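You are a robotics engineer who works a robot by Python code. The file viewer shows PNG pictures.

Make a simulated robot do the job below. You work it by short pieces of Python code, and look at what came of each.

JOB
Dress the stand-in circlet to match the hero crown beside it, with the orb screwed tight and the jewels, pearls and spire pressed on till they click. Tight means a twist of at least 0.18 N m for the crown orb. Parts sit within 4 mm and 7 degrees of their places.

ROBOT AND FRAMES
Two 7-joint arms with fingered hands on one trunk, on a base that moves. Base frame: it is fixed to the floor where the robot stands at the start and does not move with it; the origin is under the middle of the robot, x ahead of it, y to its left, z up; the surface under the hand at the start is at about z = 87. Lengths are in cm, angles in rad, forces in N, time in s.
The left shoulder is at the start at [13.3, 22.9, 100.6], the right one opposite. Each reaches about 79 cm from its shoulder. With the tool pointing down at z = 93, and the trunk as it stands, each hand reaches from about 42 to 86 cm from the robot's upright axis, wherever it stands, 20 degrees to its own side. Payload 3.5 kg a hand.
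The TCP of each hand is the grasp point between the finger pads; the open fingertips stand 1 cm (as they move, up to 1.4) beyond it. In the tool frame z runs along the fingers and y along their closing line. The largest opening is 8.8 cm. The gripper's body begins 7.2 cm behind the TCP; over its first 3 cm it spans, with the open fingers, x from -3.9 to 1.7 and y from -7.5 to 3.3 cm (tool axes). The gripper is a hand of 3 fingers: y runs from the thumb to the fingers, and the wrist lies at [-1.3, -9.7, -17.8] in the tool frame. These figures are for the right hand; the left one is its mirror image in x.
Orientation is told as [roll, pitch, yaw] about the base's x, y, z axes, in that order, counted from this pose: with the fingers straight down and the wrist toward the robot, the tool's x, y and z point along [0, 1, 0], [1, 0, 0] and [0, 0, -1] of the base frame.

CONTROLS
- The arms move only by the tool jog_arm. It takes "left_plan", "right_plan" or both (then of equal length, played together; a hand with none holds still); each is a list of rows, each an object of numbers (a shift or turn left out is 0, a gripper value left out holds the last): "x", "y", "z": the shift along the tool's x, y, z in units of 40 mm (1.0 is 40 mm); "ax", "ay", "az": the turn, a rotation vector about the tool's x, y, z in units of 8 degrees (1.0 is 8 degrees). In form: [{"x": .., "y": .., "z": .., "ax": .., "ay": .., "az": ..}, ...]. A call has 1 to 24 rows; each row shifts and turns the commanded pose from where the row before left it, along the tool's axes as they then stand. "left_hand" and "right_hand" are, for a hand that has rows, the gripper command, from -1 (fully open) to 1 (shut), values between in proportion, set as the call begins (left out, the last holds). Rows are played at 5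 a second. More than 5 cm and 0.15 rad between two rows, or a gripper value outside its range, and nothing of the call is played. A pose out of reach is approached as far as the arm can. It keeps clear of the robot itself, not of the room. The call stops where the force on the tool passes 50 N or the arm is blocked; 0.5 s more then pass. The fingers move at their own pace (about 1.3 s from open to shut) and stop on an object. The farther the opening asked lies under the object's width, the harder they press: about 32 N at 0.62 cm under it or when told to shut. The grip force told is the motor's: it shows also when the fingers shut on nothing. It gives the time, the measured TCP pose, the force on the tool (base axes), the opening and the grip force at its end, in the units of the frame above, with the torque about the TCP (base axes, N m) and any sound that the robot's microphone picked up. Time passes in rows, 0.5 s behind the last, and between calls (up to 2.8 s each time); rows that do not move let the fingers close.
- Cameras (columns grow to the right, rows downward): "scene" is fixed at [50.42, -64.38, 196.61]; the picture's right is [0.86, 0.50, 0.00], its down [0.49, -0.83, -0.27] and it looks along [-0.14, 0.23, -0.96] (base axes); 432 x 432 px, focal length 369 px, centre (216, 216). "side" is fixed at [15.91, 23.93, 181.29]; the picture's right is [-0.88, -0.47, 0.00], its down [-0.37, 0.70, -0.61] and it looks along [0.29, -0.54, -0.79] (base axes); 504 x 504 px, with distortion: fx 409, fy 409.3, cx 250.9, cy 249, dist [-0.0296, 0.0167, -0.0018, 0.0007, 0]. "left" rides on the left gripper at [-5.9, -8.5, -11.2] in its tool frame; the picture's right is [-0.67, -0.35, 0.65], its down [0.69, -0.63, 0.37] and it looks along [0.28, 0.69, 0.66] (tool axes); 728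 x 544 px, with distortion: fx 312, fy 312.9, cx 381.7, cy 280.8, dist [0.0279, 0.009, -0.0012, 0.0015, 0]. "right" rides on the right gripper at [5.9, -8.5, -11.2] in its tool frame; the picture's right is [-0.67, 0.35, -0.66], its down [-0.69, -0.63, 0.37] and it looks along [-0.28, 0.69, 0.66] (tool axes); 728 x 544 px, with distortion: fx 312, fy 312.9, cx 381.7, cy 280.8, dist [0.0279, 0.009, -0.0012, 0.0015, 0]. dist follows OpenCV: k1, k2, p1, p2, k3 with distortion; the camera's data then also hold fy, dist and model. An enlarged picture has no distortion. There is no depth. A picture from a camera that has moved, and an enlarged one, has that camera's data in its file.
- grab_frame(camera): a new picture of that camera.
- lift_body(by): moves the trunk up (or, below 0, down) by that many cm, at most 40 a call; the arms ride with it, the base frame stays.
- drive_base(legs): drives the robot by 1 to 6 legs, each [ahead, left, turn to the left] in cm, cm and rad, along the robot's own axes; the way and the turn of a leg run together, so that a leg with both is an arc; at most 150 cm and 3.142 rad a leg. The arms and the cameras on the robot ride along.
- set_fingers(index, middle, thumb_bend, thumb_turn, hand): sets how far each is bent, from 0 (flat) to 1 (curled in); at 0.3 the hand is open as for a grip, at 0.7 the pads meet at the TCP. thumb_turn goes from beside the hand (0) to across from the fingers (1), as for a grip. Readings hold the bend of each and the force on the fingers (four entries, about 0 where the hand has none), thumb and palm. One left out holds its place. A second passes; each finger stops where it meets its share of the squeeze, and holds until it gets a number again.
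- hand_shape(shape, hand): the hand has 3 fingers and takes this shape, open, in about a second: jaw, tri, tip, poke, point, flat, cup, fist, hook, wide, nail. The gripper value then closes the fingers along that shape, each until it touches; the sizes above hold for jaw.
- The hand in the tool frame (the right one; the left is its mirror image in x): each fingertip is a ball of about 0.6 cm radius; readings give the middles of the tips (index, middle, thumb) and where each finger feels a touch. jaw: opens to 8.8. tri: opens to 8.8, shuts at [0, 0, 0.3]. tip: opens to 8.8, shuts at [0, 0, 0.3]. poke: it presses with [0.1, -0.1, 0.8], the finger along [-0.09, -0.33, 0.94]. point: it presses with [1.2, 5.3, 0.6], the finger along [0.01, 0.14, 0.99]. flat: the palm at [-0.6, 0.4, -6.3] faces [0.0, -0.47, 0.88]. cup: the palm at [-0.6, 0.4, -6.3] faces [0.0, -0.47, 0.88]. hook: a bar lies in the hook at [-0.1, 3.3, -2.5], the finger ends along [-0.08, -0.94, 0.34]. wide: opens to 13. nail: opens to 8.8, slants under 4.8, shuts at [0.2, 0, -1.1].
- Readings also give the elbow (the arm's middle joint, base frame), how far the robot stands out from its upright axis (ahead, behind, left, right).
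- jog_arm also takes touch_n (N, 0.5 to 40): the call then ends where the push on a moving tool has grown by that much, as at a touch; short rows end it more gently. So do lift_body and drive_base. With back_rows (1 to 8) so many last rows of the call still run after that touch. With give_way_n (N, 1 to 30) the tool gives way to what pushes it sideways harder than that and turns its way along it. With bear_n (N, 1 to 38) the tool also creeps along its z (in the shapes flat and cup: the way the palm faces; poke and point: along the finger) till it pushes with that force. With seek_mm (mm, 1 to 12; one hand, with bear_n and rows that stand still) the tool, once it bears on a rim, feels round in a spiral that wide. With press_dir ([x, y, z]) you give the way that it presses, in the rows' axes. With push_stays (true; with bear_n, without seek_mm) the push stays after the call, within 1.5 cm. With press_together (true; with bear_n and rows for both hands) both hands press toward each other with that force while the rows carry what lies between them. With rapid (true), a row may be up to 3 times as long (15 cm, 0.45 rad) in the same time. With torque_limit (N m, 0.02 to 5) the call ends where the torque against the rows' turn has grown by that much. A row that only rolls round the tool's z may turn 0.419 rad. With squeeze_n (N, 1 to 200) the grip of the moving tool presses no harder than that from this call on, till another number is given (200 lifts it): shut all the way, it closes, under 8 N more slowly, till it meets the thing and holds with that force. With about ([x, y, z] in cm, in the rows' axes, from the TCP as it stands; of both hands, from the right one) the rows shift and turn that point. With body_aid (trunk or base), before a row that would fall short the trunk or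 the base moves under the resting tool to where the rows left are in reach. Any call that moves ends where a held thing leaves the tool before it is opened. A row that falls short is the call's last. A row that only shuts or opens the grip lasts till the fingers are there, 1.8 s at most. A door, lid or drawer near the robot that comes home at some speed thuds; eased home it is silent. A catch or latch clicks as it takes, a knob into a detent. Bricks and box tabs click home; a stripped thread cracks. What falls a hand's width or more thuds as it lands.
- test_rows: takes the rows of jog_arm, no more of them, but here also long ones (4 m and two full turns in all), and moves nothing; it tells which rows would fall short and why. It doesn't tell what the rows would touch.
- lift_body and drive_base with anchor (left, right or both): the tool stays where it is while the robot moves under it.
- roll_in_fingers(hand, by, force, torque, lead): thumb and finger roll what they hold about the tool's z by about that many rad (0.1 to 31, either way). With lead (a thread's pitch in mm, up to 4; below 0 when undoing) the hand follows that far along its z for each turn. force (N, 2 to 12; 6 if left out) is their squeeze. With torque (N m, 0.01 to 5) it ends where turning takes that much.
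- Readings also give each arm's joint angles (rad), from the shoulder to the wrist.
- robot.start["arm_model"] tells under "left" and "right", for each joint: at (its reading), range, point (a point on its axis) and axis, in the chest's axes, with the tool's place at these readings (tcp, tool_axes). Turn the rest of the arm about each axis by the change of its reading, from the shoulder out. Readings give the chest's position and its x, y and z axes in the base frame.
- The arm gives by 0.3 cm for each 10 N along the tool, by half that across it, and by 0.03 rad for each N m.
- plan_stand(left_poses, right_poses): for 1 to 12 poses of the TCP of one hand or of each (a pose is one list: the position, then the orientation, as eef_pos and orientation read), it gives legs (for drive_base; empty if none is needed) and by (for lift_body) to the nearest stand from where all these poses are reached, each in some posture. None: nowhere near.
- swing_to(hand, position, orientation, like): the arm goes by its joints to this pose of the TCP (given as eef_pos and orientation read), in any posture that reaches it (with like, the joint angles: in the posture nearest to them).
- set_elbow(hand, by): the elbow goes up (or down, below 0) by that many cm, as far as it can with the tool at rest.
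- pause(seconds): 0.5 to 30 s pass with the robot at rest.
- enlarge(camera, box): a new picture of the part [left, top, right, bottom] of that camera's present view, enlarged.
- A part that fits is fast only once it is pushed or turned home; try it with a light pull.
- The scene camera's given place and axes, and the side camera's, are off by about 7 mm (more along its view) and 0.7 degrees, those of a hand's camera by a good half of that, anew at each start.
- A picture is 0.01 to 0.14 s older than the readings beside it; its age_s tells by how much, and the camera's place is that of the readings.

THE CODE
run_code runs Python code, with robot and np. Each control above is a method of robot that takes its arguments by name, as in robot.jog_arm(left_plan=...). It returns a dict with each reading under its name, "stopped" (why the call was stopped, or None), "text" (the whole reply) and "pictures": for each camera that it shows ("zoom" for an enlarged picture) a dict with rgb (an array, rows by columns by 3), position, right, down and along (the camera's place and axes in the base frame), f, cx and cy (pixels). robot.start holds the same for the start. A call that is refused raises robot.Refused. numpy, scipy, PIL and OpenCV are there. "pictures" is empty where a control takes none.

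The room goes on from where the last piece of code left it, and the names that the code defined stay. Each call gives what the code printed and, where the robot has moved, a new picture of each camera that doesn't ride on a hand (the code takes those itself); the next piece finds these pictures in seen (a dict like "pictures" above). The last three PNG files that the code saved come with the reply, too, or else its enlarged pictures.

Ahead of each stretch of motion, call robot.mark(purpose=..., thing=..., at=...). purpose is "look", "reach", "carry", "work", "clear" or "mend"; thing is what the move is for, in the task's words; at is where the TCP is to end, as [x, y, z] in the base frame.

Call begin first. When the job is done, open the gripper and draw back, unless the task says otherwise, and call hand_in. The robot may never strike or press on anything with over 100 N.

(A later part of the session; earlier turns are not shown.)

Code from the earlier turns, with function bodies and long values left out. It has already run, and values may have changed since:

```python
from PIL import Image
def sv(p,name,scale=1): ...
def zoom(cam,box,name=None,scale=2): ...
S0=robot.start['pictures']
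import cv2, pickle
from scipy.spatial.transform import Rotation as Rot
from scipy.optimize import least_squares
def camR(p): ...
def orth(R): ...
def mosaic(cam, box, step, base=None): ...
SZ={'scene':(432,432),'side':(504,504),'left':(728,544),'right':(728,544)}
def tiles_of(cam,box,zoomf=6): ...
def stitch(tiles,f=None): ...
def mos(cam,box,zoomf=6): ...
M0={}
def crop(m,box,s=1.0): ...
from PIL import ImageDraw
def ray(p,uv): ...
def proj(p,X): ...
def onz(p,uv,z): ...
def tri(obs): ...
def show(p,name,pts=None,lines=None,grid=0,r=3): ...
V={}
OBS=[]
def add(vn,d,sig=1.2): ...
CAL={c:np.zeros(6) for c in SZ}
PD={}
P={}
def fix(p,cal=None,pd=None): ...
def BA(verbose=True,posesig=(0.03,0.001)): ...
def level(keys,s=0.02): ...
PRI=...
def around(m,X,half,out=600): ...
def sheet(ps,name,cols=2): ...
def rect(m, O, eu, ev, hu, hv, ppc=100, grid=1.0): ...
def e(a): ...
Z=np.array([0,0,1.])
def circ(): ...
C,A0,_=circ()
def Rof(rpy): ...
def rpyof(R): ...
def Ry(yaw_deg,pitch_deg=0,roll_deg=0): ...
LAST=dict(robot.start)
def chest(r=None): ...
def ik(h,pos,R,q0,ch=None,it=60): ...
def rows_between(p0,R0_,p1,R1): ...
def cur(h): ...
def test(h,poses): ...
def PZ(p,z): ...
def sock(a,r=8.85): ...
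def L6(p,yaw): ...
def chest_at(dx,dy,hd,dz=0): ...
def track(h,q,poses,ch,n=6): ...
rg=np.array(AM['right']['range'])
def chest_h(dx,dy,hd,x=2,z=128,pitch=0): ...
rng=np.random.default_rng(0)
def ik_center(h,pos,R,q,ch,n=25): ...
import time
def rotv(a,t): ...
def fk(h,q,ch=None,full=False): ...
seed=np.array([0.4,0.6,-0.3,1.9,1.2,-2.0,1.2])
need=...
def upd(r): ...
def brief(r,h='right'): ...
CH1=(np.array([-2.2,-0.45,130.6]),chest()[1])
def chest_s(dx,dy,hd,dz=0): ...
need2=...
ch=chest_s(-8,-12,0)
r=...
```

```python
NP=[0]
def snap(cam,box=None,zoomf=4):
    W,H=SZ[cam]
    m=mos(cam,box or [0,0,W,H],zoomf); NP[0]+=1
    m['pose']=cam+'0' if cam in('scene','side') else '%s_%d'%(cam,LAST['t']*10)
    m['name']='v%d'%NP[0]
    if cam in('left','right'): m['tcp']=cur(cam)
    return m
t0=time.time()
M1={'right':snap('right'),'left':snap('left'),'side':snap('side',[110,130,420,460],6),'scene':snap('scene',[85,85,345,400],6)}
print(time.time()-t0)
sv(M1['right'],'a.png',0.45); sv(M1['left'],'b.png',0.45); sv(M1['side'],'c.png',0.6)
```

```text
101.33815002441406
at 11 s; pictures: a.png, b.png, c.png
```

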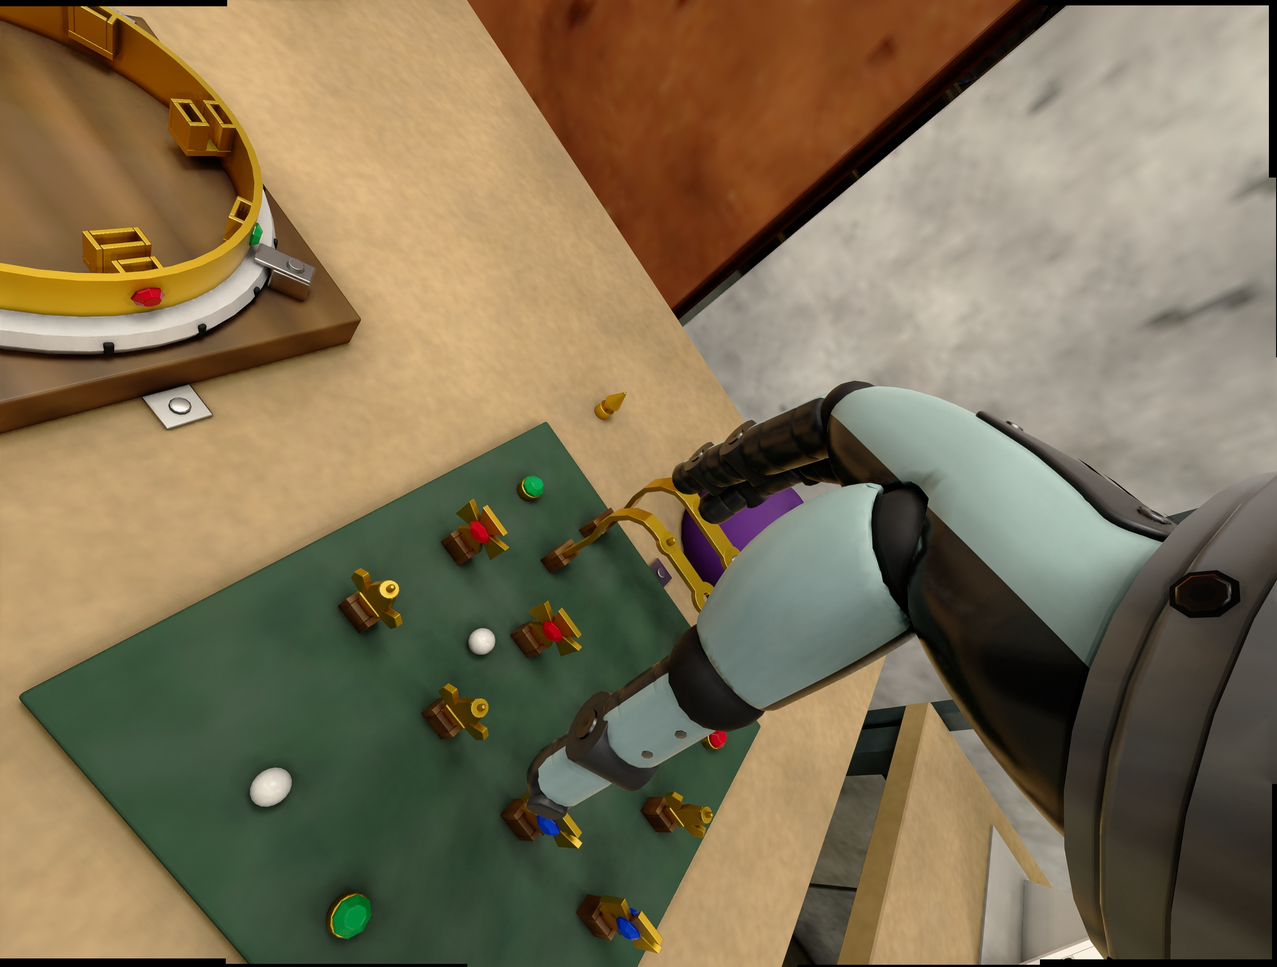

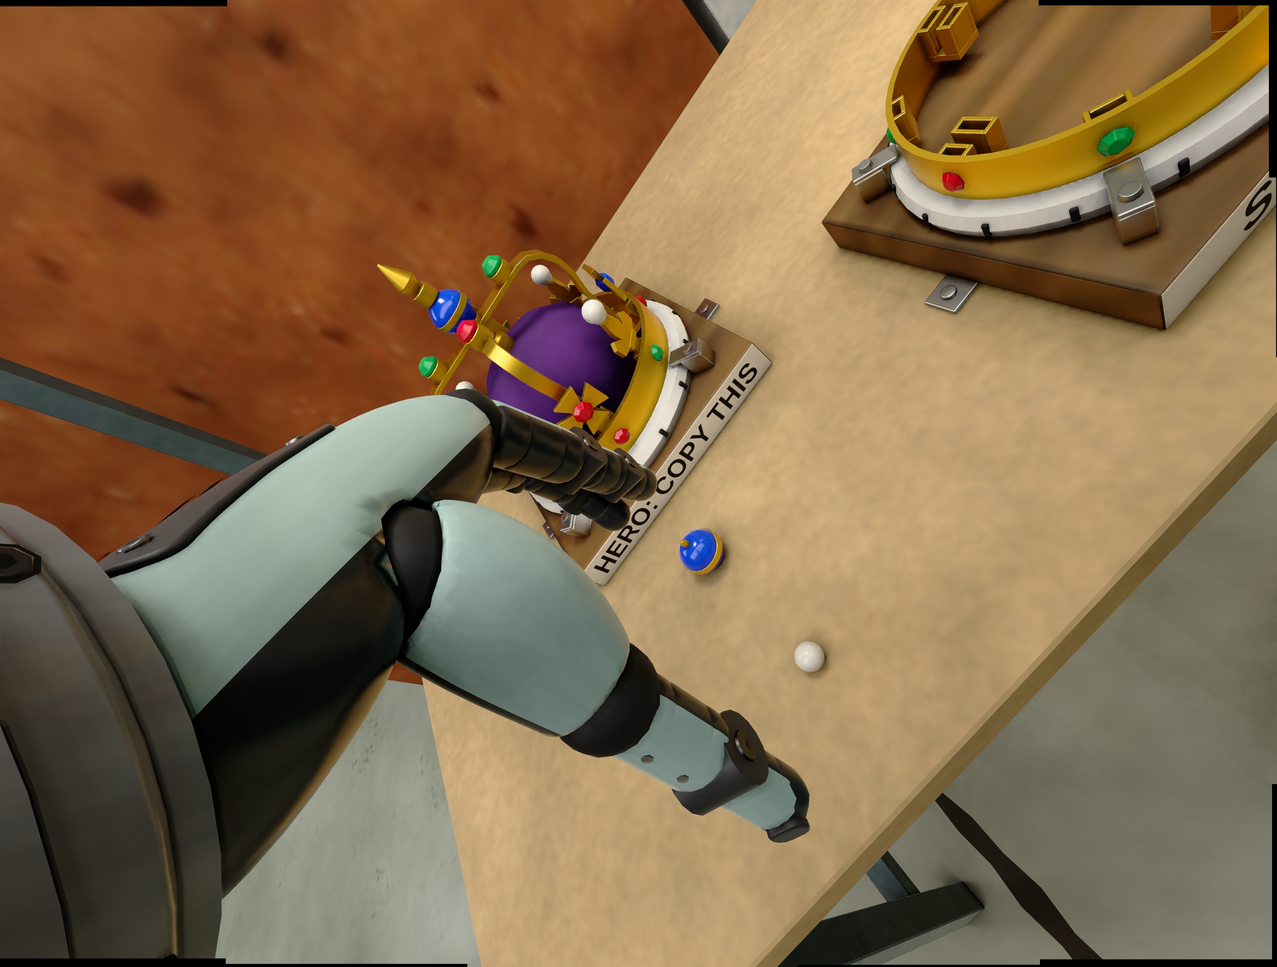

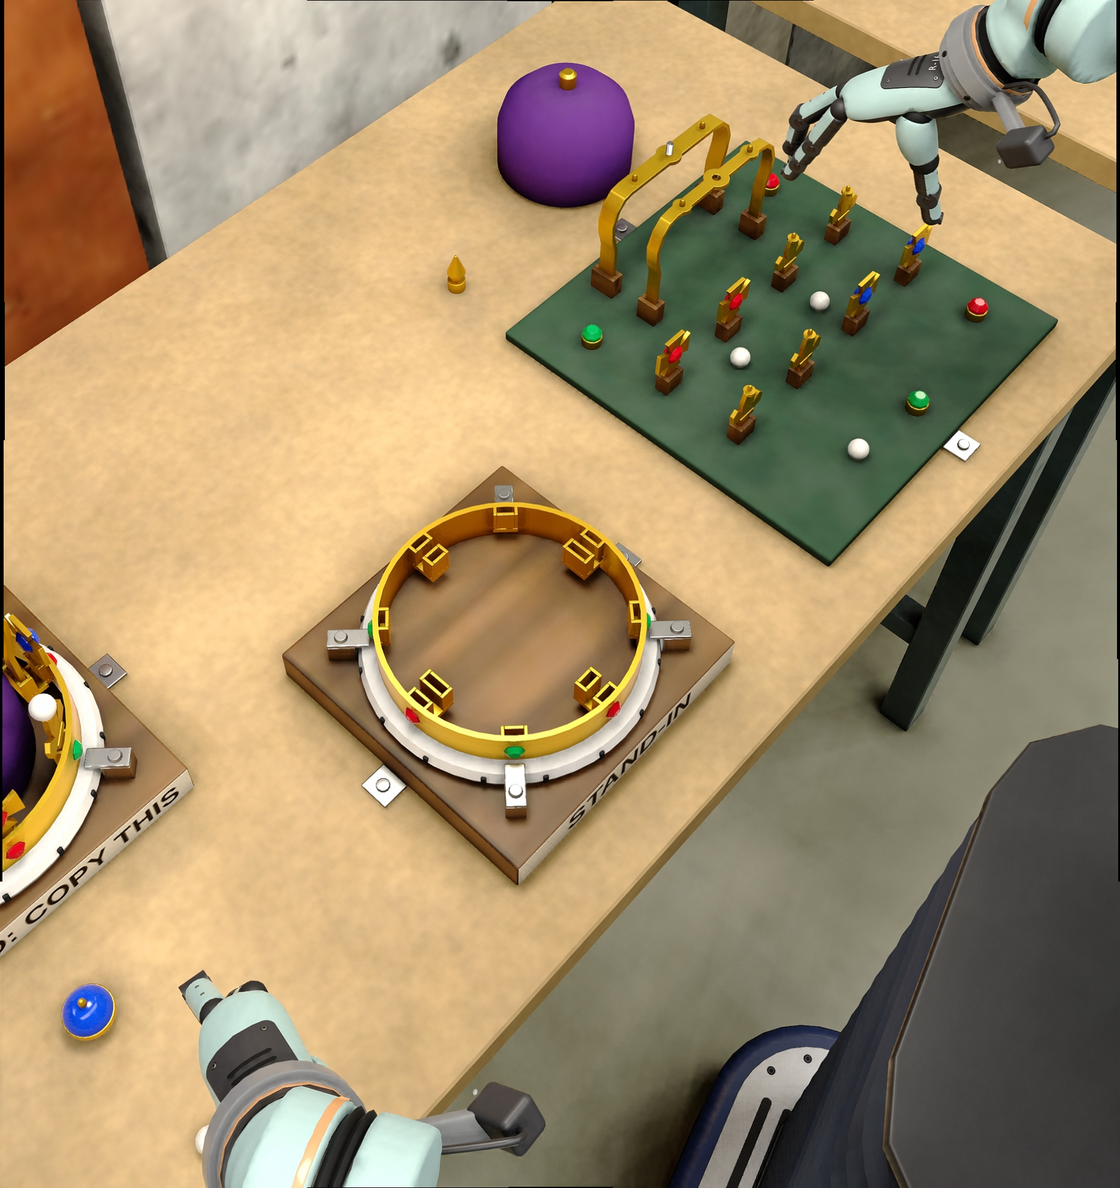

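```python
from scipy.ndimage import map_coordinates, gaussian_filter
def seg(a,b,n=12):
    a=np.array(a,float);b=np.array(b,float); s=np.linspace(0.1,0.9,n)[:,None]
    return a+(b-a)*s, np.tile((b-a)/np.linalg.norm(b-a),(n,1))
def cat(L): return np.concatenate([l[0] for l in L]),np.concatenate([l[1] for l in L])
def m_rect(ang,hu,hv,sides=(0,1,2,3),off=(0,0,0)):
    u=e(ang)*hu;v=e(ang+90)*hv; c=[u+v,-u+v,-u-v,u-v]; o=e(ang)*off[0]+e(ang+90)*off[1]+Z*off[2]
    return cat([seg(c[i]+o,c[(i+1)%4]+o) for i in sides])
def m_circ(r,dz=0,n=48):
    t=np.linspace(0,2*np.pi,n,endpoint=False)
    return np.stack([r*np.cos(t),r*np.sin(t),0*t+dz],1),np.stack([-np.sin(t),np.cos(t),0*t],1)
def m_sphere(r):
    def f(q,X):
        d=X-q['position'];L=np.linalg.norm(d);d=d/L;a=np.cross(d,[0.3,0.1,1]);a/=np.linalg.norm(a);b=np.cross(d,a)
        t=np.linspace(0,2*np.pi,60,endpoint=False)[:,None]; rr=r/np.sqrt(1-(r/L)**2)
        return rr*(a*np.cos(t)+b*np.sin(t)),-a*np.sin(t)+b*np.cos(t)
    return f
def meas(m,X,model,rng_cm=0.25,sig=1.0):
    q=fix(m); X=np.asarray(X,float); pts,tan=model(q,X) if callable(model) else model
    dep=(X-q['position'])@q['along']
    if dep<3: return None
    uv=proj(q,X+pts); tv=proj(q,X+pts+tan*0.01)-uv; tv/=np.linalg.norm(tv,axis=1)[:,None]+1e-9; nv=np.stack([-tv[:,1],tv[:,0]],1)
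    R=int(np.ceil(rng_cm*m['f']/dep))+1; H,W=m['rgb'].shape[:2]
    l,t=(uv.min(0)-R-6).astype(int); r,b=(uv.max(0)+R+7).astype(int)
    if l<0 or t<0 or r>W or b>H: return None
    im=np.sqrt(m['rgb'][t:b,l:r].astype(np.float32)+10)
    gx=gaussian_filter(im,(sig,sig,0),order=(0,1,0)); gy=gaussian_filter(im,(sig,sig,0),order=(1,0,0))
    def score(sh):
        p=uv[None]+sh[:,None]-[l,t]; co=[p[...,1],p[...,0]]
        g=np.sqrt(sum((map_coordinates(gx[...,c],co,order=1)*nv[:,0]+map_coordinates(gy[...,c],co,order=1)*nv[:,1])**2 for c in range(3)))
        return (np.sqrt(g+0.02)).mean(1)
    st=max(1,R//14); a=np.arange(-R,R+1,st); sh=np.stack(np.meshgrid(a,a),-1).reshape(-1,2).astype(float); s=score(sh); b0=sh[s.argmax()]; med=np.median(s)
    a=np.arange(-1.5,1.51,0.25)*st; sh=b0+np.stack(np.meshgrid(a,a),-1).reshape(-1,2); s=score(sh); b0=sh[s.argmax()]
    return dict(uv=proj(q,X)+b0,shift=b0*dep/m['f'],q=s.max()/med,pts=uv+b0,dep=dep)
def tile(m,r,label,S=200,pad=1.35):
    c=(r['pts'].min(0)+r['pts'].max(0))/2; h=(r['pts'].max(0)-r['pts'].min(0)).max()/2*pad+3; s=S/(2*h)
    Mx=np.array([[s,0,-(c[0]-h)*s],[0,s,-(c[1]-h)*s]]); im=Image.fromarray(cv2.warpAffine(m['rgb'],Mx,(S,S),flags=cv2.INTER_CUBIC)); d=ImageDraw.Draw(im)
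    for u,v in (r['pts']-c+h)*s: d.point([(u,v),(u+1,v),(u,v+1)],fill=(255,0,255) if S>0 else 0)
    d.rectangle([0,0,S,11],fill=0); d.text((2,0),label,fill=(255,255,255)); return im
FE={}
for a,n in ((0,'0'),(90,'90'),(180,'180'),(270,'270')):
    hv=0.625 if a in(0,180) else 0.875
    FE['I'+n]=cat([m_rect(A0+a,0.285,hv),m_rect(A0+a,0.485,hv+0.2)]); P['I'+n]=sock(a,7.245)
for a in range(0,360,45):
    FE['S%d'%a]=cat([m_rect(A0+a,0.265,0.665,(0,1,2)),m_rect(A0+a,0.365,0.865,(0,1,2),(-0.1,0,0))]); P['S%d'%a]=sock(a,8.85)
for k in('pA','pB','pC','pD','hpW','hpN','hpE','hpS'): FE[k]=m_sphere(0.9)
P['pD']=onz(fix(V['sc_h']),(78,77),P['pA'][2]-0.5)
for i in '1234': FE['D'+i]=m_circ(0.6); P['D'+i]=PZ(P['F'+i],92.2)
for k,b,off in (('XR1','F1',(8,0)),('XR2','F2',(8,0)),('XB1','F2',(0,-8)),('XB2','F2',(0,-16))):
    FE[k]=m_rect(A0,0.2,1.06); P[k]=PZ(P[b]+e(A0)*off[0]+e(A0+90)*off[1],92.5)
for k,a in (('bN',135),('bE',45),('bS',-45),('bW',225)): FE[k]=m_circ(0.4)
def measure(m,keys,name=None,rng_cm=0.25,cols=7,S=170):
    out={};T=[]
    for k in keys:
        r=meas(m,P[k],FE[k],rng_cm)
        if r is None: continue
        out[k]=r; T.append(tile(m,r,'%s %.2f,%.2f q%.2f'%(k,*r['shift'],r['q']),S))
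    if name and T: sheet(T,name,min(cols,len(T)))
    return out,T
A=measure(M1['side'],list(FE),'a.png')[0]; B=measure(M1['scene'],list(FE),'b.png')[0]; Cc=measure(M1['right'],list(FE),'c.png',0.4)[0]
```

```text
at 11 s; pictures: a.png, b.png, c.png
```

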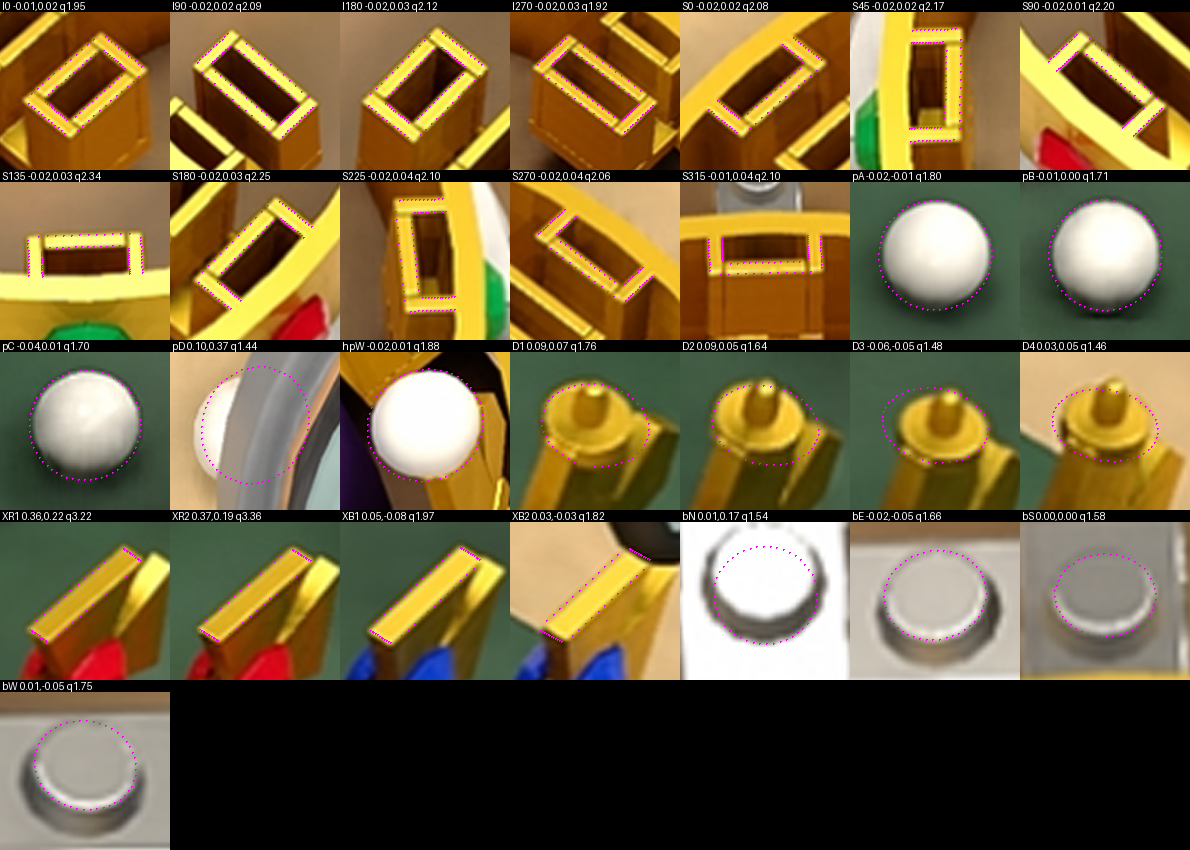

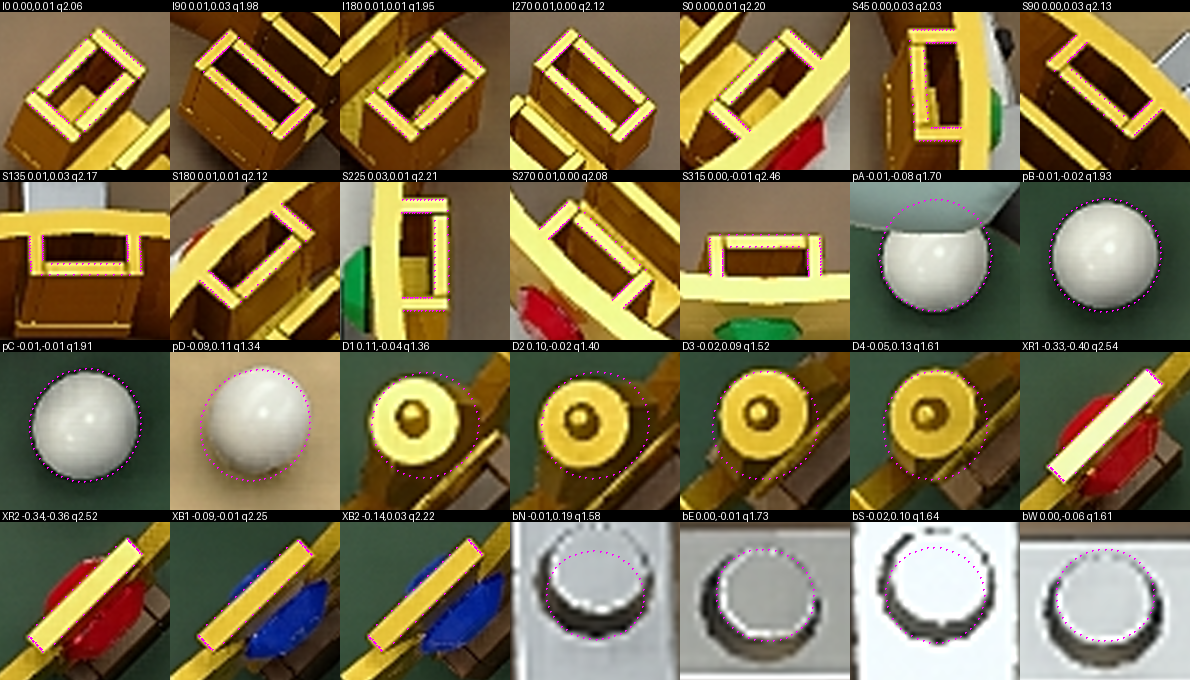

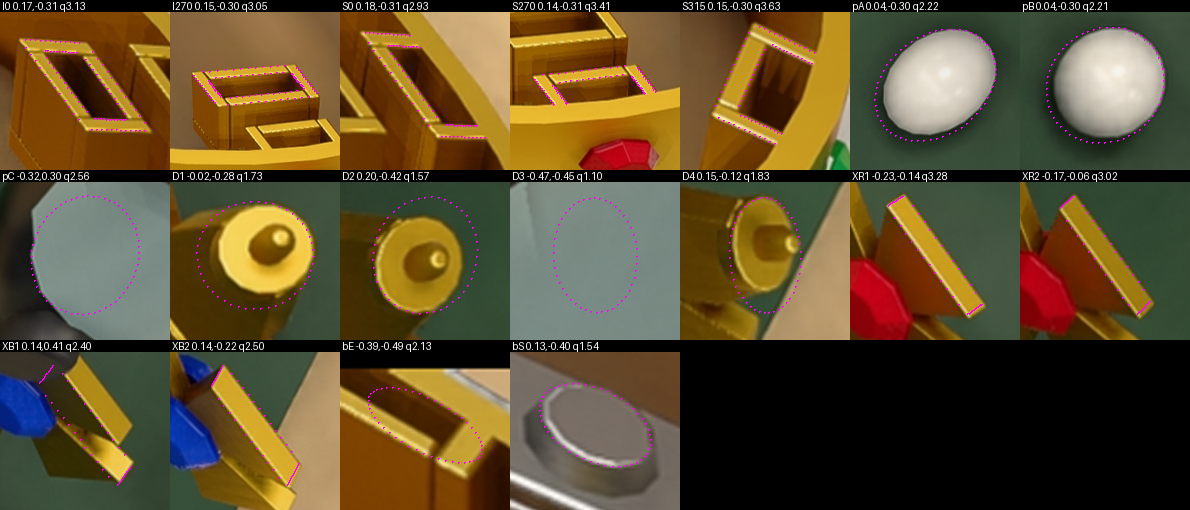

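```python
for k in('pA','pB','pC','pD','hpW','hpN','hpE','hpS'): FE[k]=m_sphere(0.86)
for i in '1234': FE['D'+i]=m_circ(0.5)
for k in('bN','bE','bS','bW'): FE.pop(k,None)
for k in('XR1','XR2','XB1','XB2'): P[k]=tri([(fix(M1['side']),A[k]['uv']),(fix(M1['scene']),B[k]['uv'])])[0]; print(k,P[k])
def reg(m,name=None):
    name=name or m.get('name'); V[name]={k:v for k,v in m.items() if k!='rgb'}; m['name']=name; return name
def commit(m,res,keys=None,skip=(),sig_cm=0.012,sig_px=0.6):
    n=reg(m)
    global OBS
    for k,r in res.items():
        if k in skip or (keys is not None and k not in keys): continue
        OBS[:]=[o for o in OBS if not(o[0]==n and o[1]==k)]
        OBS.append((n,k,r['uv'][0],r['uv'][1],float(np.hypot(sig_cm*m['f']/r['dep'],sig_px))))
for k in M0: M0[k]['name']='m0'+k
RES={}
TT=[]
for nm,m,rc in (('r0',M0['right'],0.2),('l0',M0['left'],0.2),('r1',M1['right'],0.45),('l1',M1['left'],0.6)):
    RES[nm],T=measure(m,list(FE),None,rc); TT.append(T)
sheet(TT[0]+TT[1],'a.png',7); sheet(TT[2]+TT[3],'b.png',7)
RES['si']=measure(M1['side'],list(FE),None,0.15)[0]; RES['sc']=measure(M1['scene'],list(FE),None,0.15)[0]
RES['si0'],T1=measure(M0['side'],['hpW','hpN','hpE','hpS'],None,0.15); RES['sc0'],T2=measure(M0['scene'],['hpW','hpN','hpE','hpS','pA','pD'],None,0.15)
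sheet(T1+T2+measure(M1['side'],['D1','D2','D3','D4','XB2'],None,0.15)[1]+measure(M1['scene'],['D1','D2','D3','D4'],None,0.15)[1],'c.png',7)
```

```text
XR1 [ 41.003 -51.138  92.599]
XR2 [ 38.951 -58.925  92.585]
XB1 [ 29.596 -64.789  92.604]
XB2 [ 27.551 -72.579  92.494]
at 11 s; pictures: a.png, b.png, c.png
```

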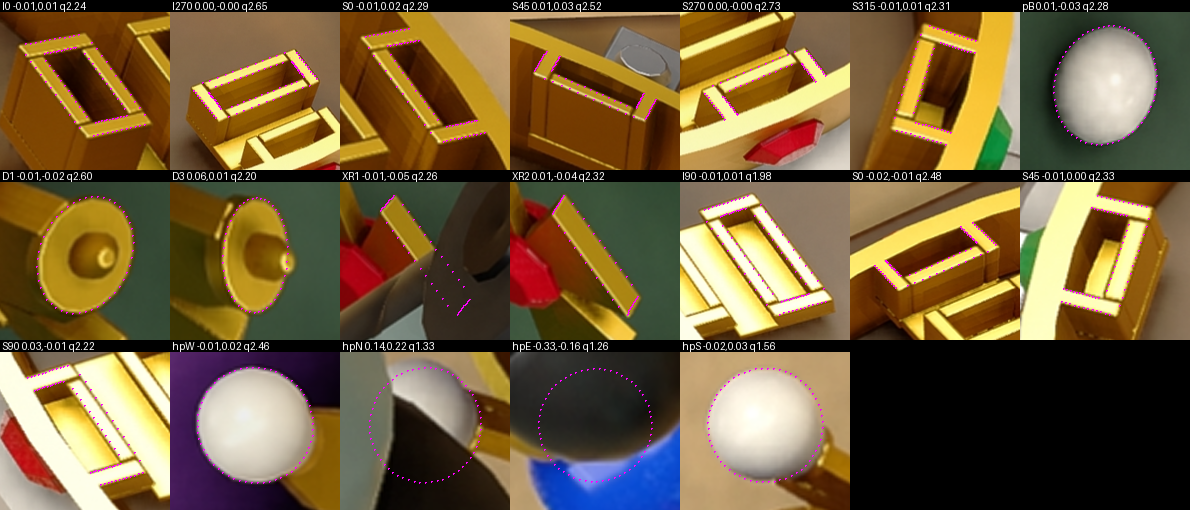

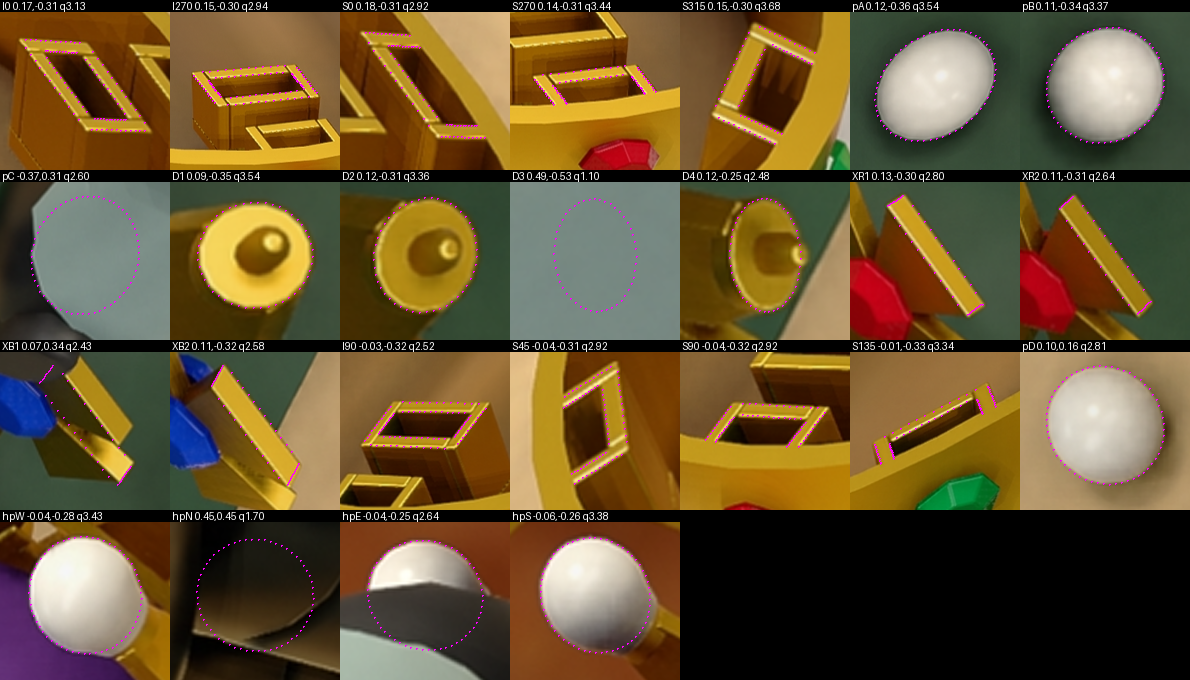

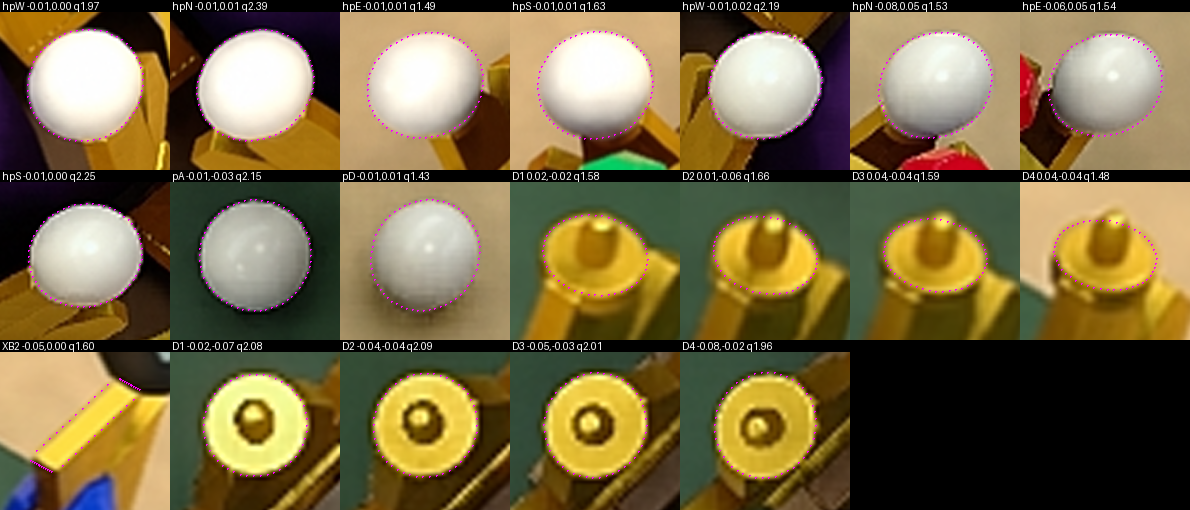

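```python
commit(M0['right'],RES['r0'],skip=['XR1']); commit(M0['left'],RES['l0'],skip=['hpN','hpE'])
commit(M1['right'],RES['r1'],skip=['pC','D3','XB1']); commit(M1['left'],RES['l1'],skip=['hpN','hpE'])
commit(M1['side'],RES['si'],skip=['pD','XB2']); commit(M1['scene'],RES['sc'],skip=['pA'])
commit(M0['side'],RES['si0']); commit(M0['scene'],RES['sc0'],skip=['hpN','hpE'])
STAND={'right0':0,'left0':0,M1['right']['pose']:1,M1['left']['pose']:1}; SO={0:np.zeros(6),1:np.zeros(6)}; REF=[1]; CURST=[1]
def fix(p,cal=None,pd=None,so=None):
    cal=CAL[p['cam']] if cal is None else cal
    if pd is None: pd=PD.get(p.get('pose'),np.zeros(6))
    R=orth(camR(p)); o=dict(p)
    pos=p['position']+R@cal[:3]+pd[:3]; R=Rot.from_rotvec(pd[3:]).as_matrix()@R@Rot.from_rotvec(cal[3:]).as_matrix()
    if p['cam'] in('left','right'):
        if so is None: so=SO[STAND.get(p.get('pose'),CURST[0])]
        Rs=Rot.from_rotvec(so[3:]).as_matrix(); c0=np.array([0,0,90.]); pos=Rs@(pos-c0)+c0+so[:3]; R=Rs@R
    o['position']=pos; o['right'],o['down'],o['along']=R[:,0],R[:,1],R[:,2]
    return o
from scipy.sparse import lil_matrix
def BA(verbose=True,posesig=(0.03,0.001),standsig=(0.5,0.5,0.03,0.0007,0.0007,0.005)):
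    seen_={}
    for o in OBS: seen_.setdefault(o[1],set()).add(V[o[0]]['pose'])
    names=[k for k in seen_ if len(seen_[k])>=2]
    obs=[o for o in OBS if o[1] in names]
    for k in names:
        if k not in P: P[k]=tri([(fix(V[o[0]]),o[2:4]) for o in obs if o[1]==k])[0]
    cams=list(SZ); poses=sorted({V[o[0]]['pose'] for o in obs if V[o[0]]['cam'] in('left','right')})
    for q in poses: STAND.setdefault(q,CURST[0])
    sts=[s for s in sorted(SO) if s!=REF[0]]
    vs=sorted({o[0] for o in obs}); ni={k:i for i,k in enumerate(names)}
    G={v:(np.array([ni[o[1]] for o in obs if o[0]==v]),np.array([o[2:4] for o in obs if o[0]==v]),np.array([o[4] for o in obs if o[0]==v])) for v in vs}
    x0=np.concatenate([CAL[c] for c in cams]+[PD.get(q,np.zeros(6)) for q in poses]+[SO[s] for s in sts]+[P[k] for k in names])
    sg=np.concatenate([np.array([.45,.45,.7,.007,.007,.007])*(1 if c in('scene','side') else .55) for c in cams]+[np.array([posesig[0]]*3+[posesig[1]]*3) for q in poses]+[np.array(standsig) for s in sts])
    n0=len(sg); ns=24+6*len(poses); cache={}
    def f(x):
        X=x[n0:].reshape(-1,3); r=[x[:n0]/sg]
        for v in vs:
            p=V[v]; ci=cams.index(p['cam']); pd=so=np.zeros(6)
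            if p['pose'] in poses:
                pd=x[24+6*poses.index(p['pose']):][:6]; s_=STAND[p['pose']]
                if s_ in sts: so=x[ns+6*sts.index(s_):][:6]
            key=(x[6*ci:6*ci+6].tobytes(),pd.tobytes(),so.tobytes())
            if v not in cache or cache[v][0]!=key:
                q=fix(p,x[6*ci:6*ci+6],pd,so); cache[v]=(key,q['position'],camR(q))
            _,cp,cR=cache[v]; i,uv,s=G[v]; Q=(X[i]-cp)@cR
            r.append(((Q[:,:2]/Q[:,2:]*p['f']+[p['cx'],p['cy']]-uv)/s[:,None]).ravel())
        D=dict(zip(names,X))
        for g in PRI: r.append(np.atleast_1d(g(D)))
        return np.concatenate(r)
    s=least_squares(f,x0,loss='soft_l1',f_scale=2.0,x_scale=np.concatenate([sg,np.ones(len(x0)-n0)*0.1]),max_nfev=30,ftol=1e-5)
    x=s.x
    for i,c in enumerate(cams): CAL[c]=x[6*i:6*i+6]
    for i,q in enumerate(poses): PD[q]=x[24+6*i:30+6*i]
    for i,q in enumerate(sts): SO[q]=x[ns+6*i:ns+6+6*i]
    for k in names: P[k]=x[n0:].reshape(-1,3)[ni[k]]
    cov=np.linalg.pinv(s.jac.T@s.jac); sd=np.sqrt(np.diag(cov))
    if verbose:
        print('cost %.1f dof %d'%(s.cost,len(s.fun)-len(x)))
        for i,c in enumerate(cams): print(c,CAL[c][:3],CAL[c][3:]*1000,'sd',sd[6*i:6*i+3],(sd[6*i+3:6*i+6]*1000).round(1))
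        for q in sts: print('stand',q,SO[q][:3],SO[q][3:]*1000)
        for q in poses[-6:] if verbose!=2 else poses: print(q,PD[q][:3],(PD[q][3:]*1000).round(1))
        for o in obs:
            e_=proj(fix(V[o[0]]),P[o[1]])-o[2:4]
            if np.linalg.norm(e_)>3*o[4]: print('  off',o[0],o[1],e_,round(o[4],1))
    return {k:sd[n0:].reshape(-1,3)[ni[k]] for k in names}
SK=[('I%d'%a,a,7.245) for a in(0,90,180,270)]+[('S%d'%a,a,8.85) for a in range(0,360,45)]
PRI+=[level([k for k,_,_ in SK],0.01),level(['D1','D2','D3','D4'],0.01),level(['XR1','XR2','XB1','XB2'],0.01)]
def circ():
    X=np.array([P[k] for k,_,_ in SK]); C=X.mean(0)
    a=np.mean([((np.degrees(np.arctan2(*(P[k]-C)[[1,0]]))-a+180)%360)-180 for k,a,_ in SK])
    return C,a,np.array([np.linalg.norm((P[k]-C)[:2]) for k,_,_ in SK])
t0=time.time(); sd=BA(); print(time.time()-t0)
C,A0,rr=circ(); print(C,A0,rr)
for k in ['S0','XR1','XR2','XB1','XB2','D1','D2','D3','D4','pA','pD','hpW','knob']: print(k,P[k],sd[k])
```

```text
cost 60.0 dof 287
scene [ 0.407 -0.611 -0.42 ] [ 8.773 -2.619 -3.565] sd [0.231 0.247 0.291] [1.7 1.5 2. ]
side [-0.103 -0.013  0.475] [ 0.581  1.206 -5.659] sd [0.198 0.183 0.286] [1.2 1.6 1.7]
left [ 0.139 -0.013 -0.083] [-2.421 -4.372  4.902] sd [0.169 0.162 0.21 ] [2. 2. 2.]
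right [-0.141  0.018 -0.479] [ 2.045 -2.144 -1.17 ] sd [0.171 0.177 0.227] [1.9 1.9 1.7]
stand 0 [0.126 0.054 0.028] [-0.109 -0.774 -0.633]
left0 [-0.006 -0.008 -0.002] [-0.   0.4  0.1]
left_110 [0.007 0.004 0.001] [ 0.2 -0.6 -0. ]
right0 [0.006 0.009 0.031] [ 0.9 -1.1 -0.2]
right_110 [-0.009 -0.007 -0.03 ] [-0.8  1.1  0.4]
3.4773755073547363
[ 40.263 -21.739  93.586] -14.667845175510296 [7.202 7.201 7.205 7.196 8.805 8.799 8.781 8.797 8.801 8.792 8.791 8.795]
S0 [ 48.781 -23.969  93.586] [0.166 0.145 0.219]
XR1 [ 40.905 -50.851  93.003] [0.191 0.171 0.221]
XR2 [ 38.887 -58.581  93.002] [0.2   0.183 0.221]
XB1 [ 29.589 -64.434  93.002] [0.214 0.198 0.221]
XB2 [ 27.573 -72.172  93.003] [0.223 0.213 0.221]
D1 [ 33.657 -48.953  92.709] [0.192 0.171 0.222]
D2 [ 31.624 -56.698  92.71 ] [0.202 0.183 0.222]
D3 [ 36.856 -66.341  92.71 ] [0.211 0.197 0.222]
D4 [ 34.815 -74.074  92.71 ] [0.222 0.213 0.222]
pA [ 24.587 -51.473  87.813] [0.204 0.181 0.227]
pD [40.732 14.644 86.786] [0.166 0.159 0.238]
hpW [61.347  0.427 98.349] [0.158 0.143 0.221]
knob [ 61.422 -71.98   96.929] [0.217 0.205 0.245]
at 11 s; pictures: none, as the robot has not moved
```

```python
from scipy.spatial.transform import Slerp
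def path_rows(p0,R0_,wps,vmax=3.6,wmax=0.135,blend=2.5,vend=None,nmax=24):
    # wps: list of (pos,R); corners rounded, eased at both ends
    ps=[np.array(p0,float)]+[np.array(w[0],float) for w in wps]; Rs=[R0_]+[w[1] for w in wps]
    k=vmax/wmax
    ws=[Rot.from_matrix(Rs[i+1]@Rs[i].T).as_rotvec() for i in range(len(wps))]
    L=np.array([max(np.linalg.norm(ps[i+1]-ps[i]),k*np.linalg.norm(ws[i]),1e-6) for i in range(len(wps))]); S=np.r_[0,np.cumsum(L)]
    def prog(s):
        u=np.clip(s-S[:-1],0,L)
        for i in range(1,len(L)):
            b=min(blend,L[i-1]/2,L[i]/2)
            if abs(s-S[i])<b:
                t=(s-S[i]+b)/(2*b); u[i-1]=L[i-1]-b*(1-t)**2; u[i]=b*t*t
        return u/L
    def at(s):
        f=prog(s); p=ps[0]+sum(f[i]*(ps[i+1]-ps[i]) for i in range(len(L))); R=R0_
        for i in range(len(L)): R=Rot.from_rotvec(ws[i]*f[i]).as_matrix()@R
        return p,R
    n=1
    while True:
        w=np.minimum(1,np.minimum((np.arange(n)+1)/2.5,(n-np.arange(n))/3.0)); 
        if S[-1]*w.max()/w.sum()<=vmax: break
        n+=1
    ss=np.cumsum(w)/w.sum()*S[-1]; rows=[]; p,R=ps[0],R0_; poses=[]
    for s in ss:
        p1,R1=at(s); rows.append(rows_between(p,R,p1,R1)); p,R=p1,R1; poses.append((p,R))
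    return rows,poses
def gval(op): return float(np.clip(1-op/4.4,-1,1))
def move(h,wps,op=None,vmax=3.6,wmax=0.135,blend=2.5,start=None,check=False,quiet=False,extra=0,**kw):
    p,R=start or cur(h); rows,poses=path_rows(p,R,wps,vmax,wmax,blend)
    rows=rows+[{'x':0.0}]*extra
    if check:
        t=robot.test_rows(**{h+'_plan':rows[:24]})
        if 'fall short' in t['text'] and 'would fall short: row' in t['text']: print(t['text']); raise RuntimeError('short')
    for i in range(0,len(rows),24):
        a={h+'_plan':rows[i:i+24]}; a.update(kw)
        if op is not None and i==0: a[h+'_hand']=gval(op)
        r=upd(robot.jog_arm(**a))
        if r['stopped']: break
    if not quiet:
        brief(r,h); p1,R1=cur(h)
        print('   rows',len(rows),'err',p1-poses[-1][0],'deg',np.degrees(Rot.from_matrix(R1@poses[-1][1].T).as_rotvec()).round(2),'q',r[h+'_joint angles'],'tips',r[h+'_fingertips'])
    return r
Rg=Ry(A0)
g=P['XR1']+Rg[:,0]*0.2
robot.mark(purpose='reach',thing='red cross',at=[float(g[0]),float(g[1]),92.8])
r=move('right',[(PZ(g,101),Rg),(PZ(g,96.5),Rg)],op=2.6,check=True)
M2={'right':snap('right',[0,100,560,544],4)}
sv(M2['right'],'a.png',0.55)
def look(cam,X,half,zoomf=6):
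    # sharp picture round a 3D point from the camera's present pose
    b=robot.grab_frame(camera=cam)['pictures'][cam] if cam in('left','right') else S0[cam]
    q=fix(dict(b,cam=cam)); uv=proj(q,X); d=(np.asarray(X)-q['position'])@q['along']; h=half*b['f']/d
    if 'dist' in b:
        r2=((uv[0]-b['cx'])**2+(uv[1]-b['cy'])**2)/b['f']**2; uv=np.array([b['cx'],b['cy']])+(uv-[b['cx'],b['cy']])*(1+b['dist'][0]*r2+b['dist'][1]*r2*r2)
    return snap(cam,[uv[0]-h,uv[1]-h,uv[0]+h,uv[1]+h],zoomf)
X=PZ(g,98); a=look('scene',X,8); b=look('side',X,8)
sheet([around(a,X,8),around(b,X,8)],'b.png')
```

```text
t 13.6 stopped: None | pos [40.71, -50.42, 96.74] rpy [  0.06   0.   -14.55] F [-0.2, -0.1, 0.0] T [-0.01, -0.01, 0.02] open 2.66 grip 0.0
    right joints allow a turn about the tool's z of : [2.269, -2.443]
   rows 8 err [-0.246  0.237  0.24 ] deg [ 0.06 -0.01  0.11] q [0.309, 1.023, -0.414, 1.751, 0.962, -1.297, 1.175] tips [[0.42, 1.89, 0.25], [-0.92, 1.83, 0.36], [-0.02, -1.91, 0.13]]
at 14 s; pictures: scene, side, a.png, b.png
```

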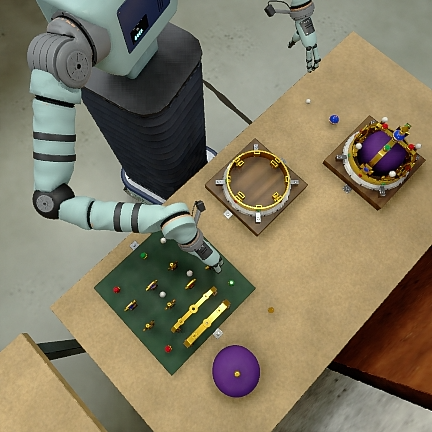

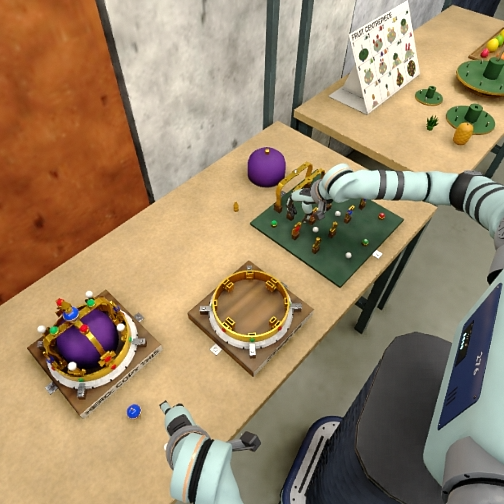

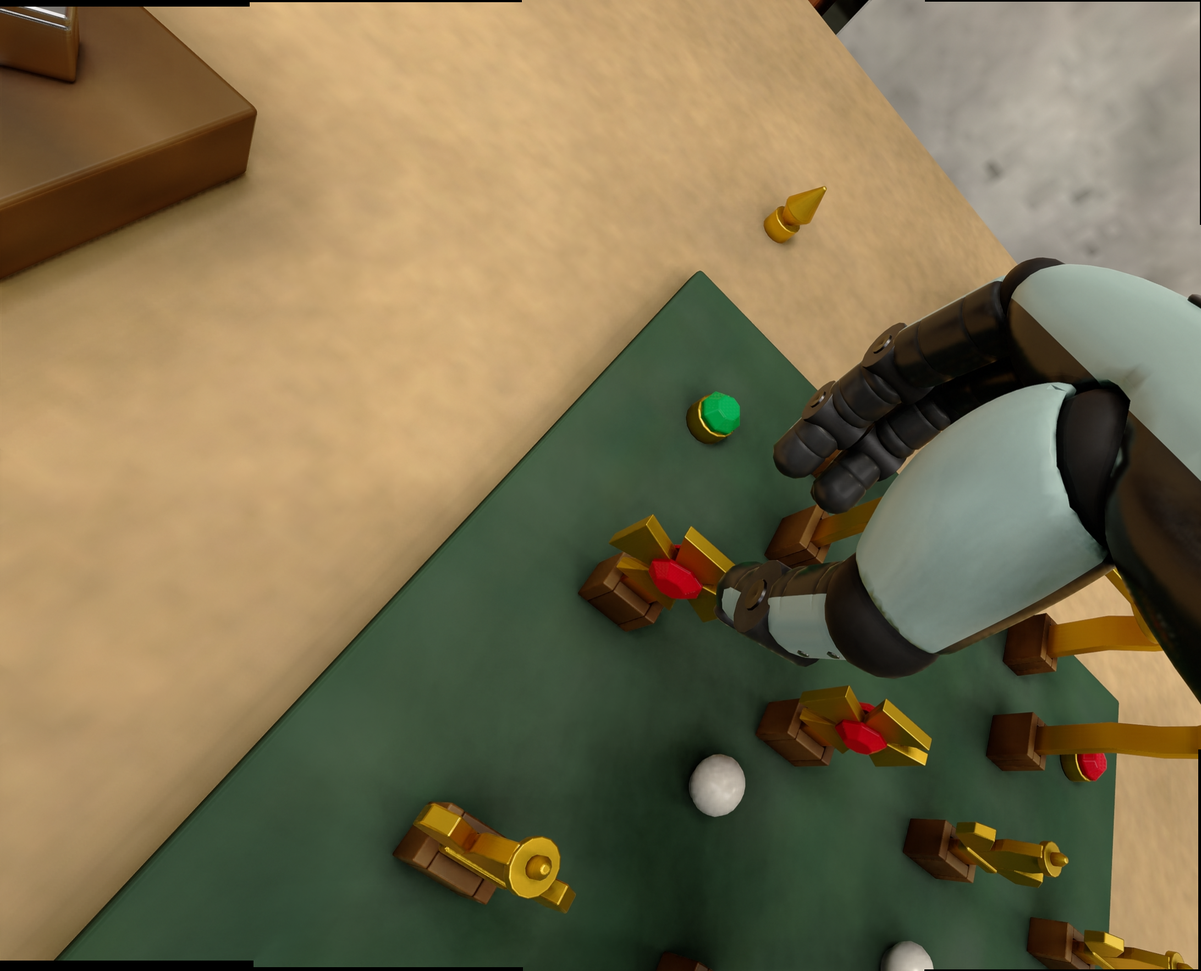

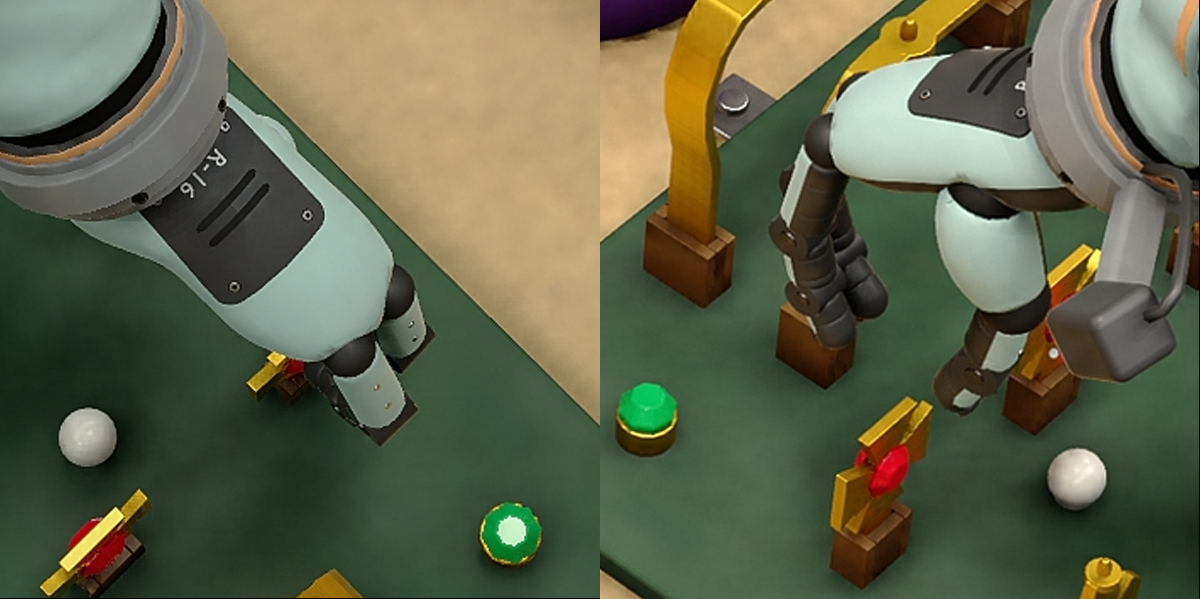

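```python
r=robot.grab_frame(camera='right'); print(r['text'], r.keys())
def camtool(h):
    p=robot.start['pictures'][h]; Rt=Rof(robot.start[h+'_orientation']); return Rt.T@(p['position']-np.array(robot.start[h+'_eef_pos'])),Rt.T@orth(camR(p))
CT={h:camtool(h) for h in('left','right')}; print(CT)
def tcp_from(p,h):
    t,Rc=CT[h]; R=orth(camR(p))@Rc.T; return p['position']-R@t,R
p,R=tcp_from(r['pictures']['right'],'right'); print(p,np.degrees(rpyof(R)))
p,R=tcp_from(M2['right'],'right'); print(p,np.degrees(rpyof(R)))
p,R=tcp_from(M1['right'],'right'); print(p,np.degrees(rpyof(R)))
RES['r2'],T=measure(M2['right'],list(FE),'a.png',0.3)
```

```text
taken dict_keys(['stopped', 'text', 'taken', 'pictures'])
{'left': (array([ -5.897,  -8.443, -11.284]), array([[-0.67 ,  0.685,  0.286],
       [-0.349, -0.631,  0.693],
       [ 0.655,  0.365,  0.662]])), 'right': (array([  5.813,  -8.667, -11.166]), array([[-0.669, -0.687, -0.284],
       [ 0.351, -0.628,  0.694],
       [-0.655,  0.364,  0.662]]))}
[ 40.777 -50.485  96.963] [  0.172  -0.107 -14.627]
[ 40.777 -50.485  96.963] [  0.172  -0.107 -14.627]
[ 30.091 -52.87  112.548] [ 0.233 -0.047 -0.548]
at 14 s; pictures: a.png
```

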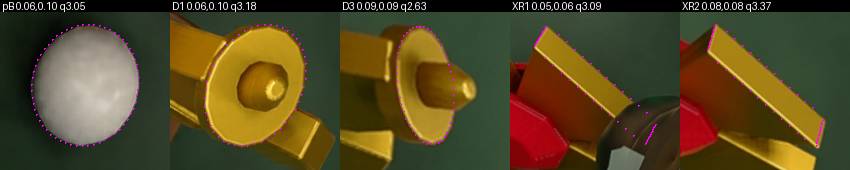

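```python
print(LAST['left_eef_pos'],LAST['left_orientation'],LAST['left_joint angles'])
print(M1['left']['position'],M1['left']['along'])
p=robot.grab_frame(camera='left')['pictures']['left']; print(p['position'],p['along'])
for i in range(2):
    p=robot.grab_frame(camera='right')['pictures']['right']; print(p['position'],[float(v) for v in p['along']],[float(v) for v in p['right']])
r=upd(robot.pause(seconds=0.5)); brief(r); print(r['right_joint angles'],r['chest position'],r['robot x, y, heading'],r['trunk travel left (down, up)']); print(LAST['left_eef_pos'],LAST['left_orientation'])
p=robot.grab_frame(camera='right')['pictures']['right']; print(p['position'],[float(v) for v in p['along']])
```

```text
[33.95, 12.95, 106.08] [0.001, 0.003, -0.436] [0.267, 0.679, -0.103, 2.203, 1.377, -1.895, 0.787]
[ 23.83  11.22 117.34] [ 0.748 -0.035 -0.663]
[ 23.81  11.19 117.32] [ 0.748 -0.035 -0.663]
[ 33.83 -42.7  108.13] [0.6015, -0.4484, -0.6612] [0.1695, -0.7372, 0.6541]
[ 33.83 -42.7  108.13] [0.6015, -0.4484, -0.6612] [0.1695, -0.7372, 0.6541]
t 14.1 stopped: None | pos [40.73, -50.42, 96.74] rpy [  0.06   0.   -14.55] F [0.4, 0.2, -0.3] T [0.0, -0.01, -0.02] open 2.66 grip 0.0
    left_mean force : [-0.07, -0.02, 0.17]
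    right_mean force : [0.26, 0.13, 0.03]
[0.309, 1.023, -0.414, 1.751, 0.962, -1.297, 1.175] [-9.36, -10.77, 130.69] [-7.0, -11.12, -0.006] [-38.0, 7.4]
[33.96, 12.95, 106.07] [0.001, 0.003, -0.436]
[ 33.85 -42.71 108.13] [0.6013, -0.4484, -0.6613]
at 14 s; pictures: scene, side
```

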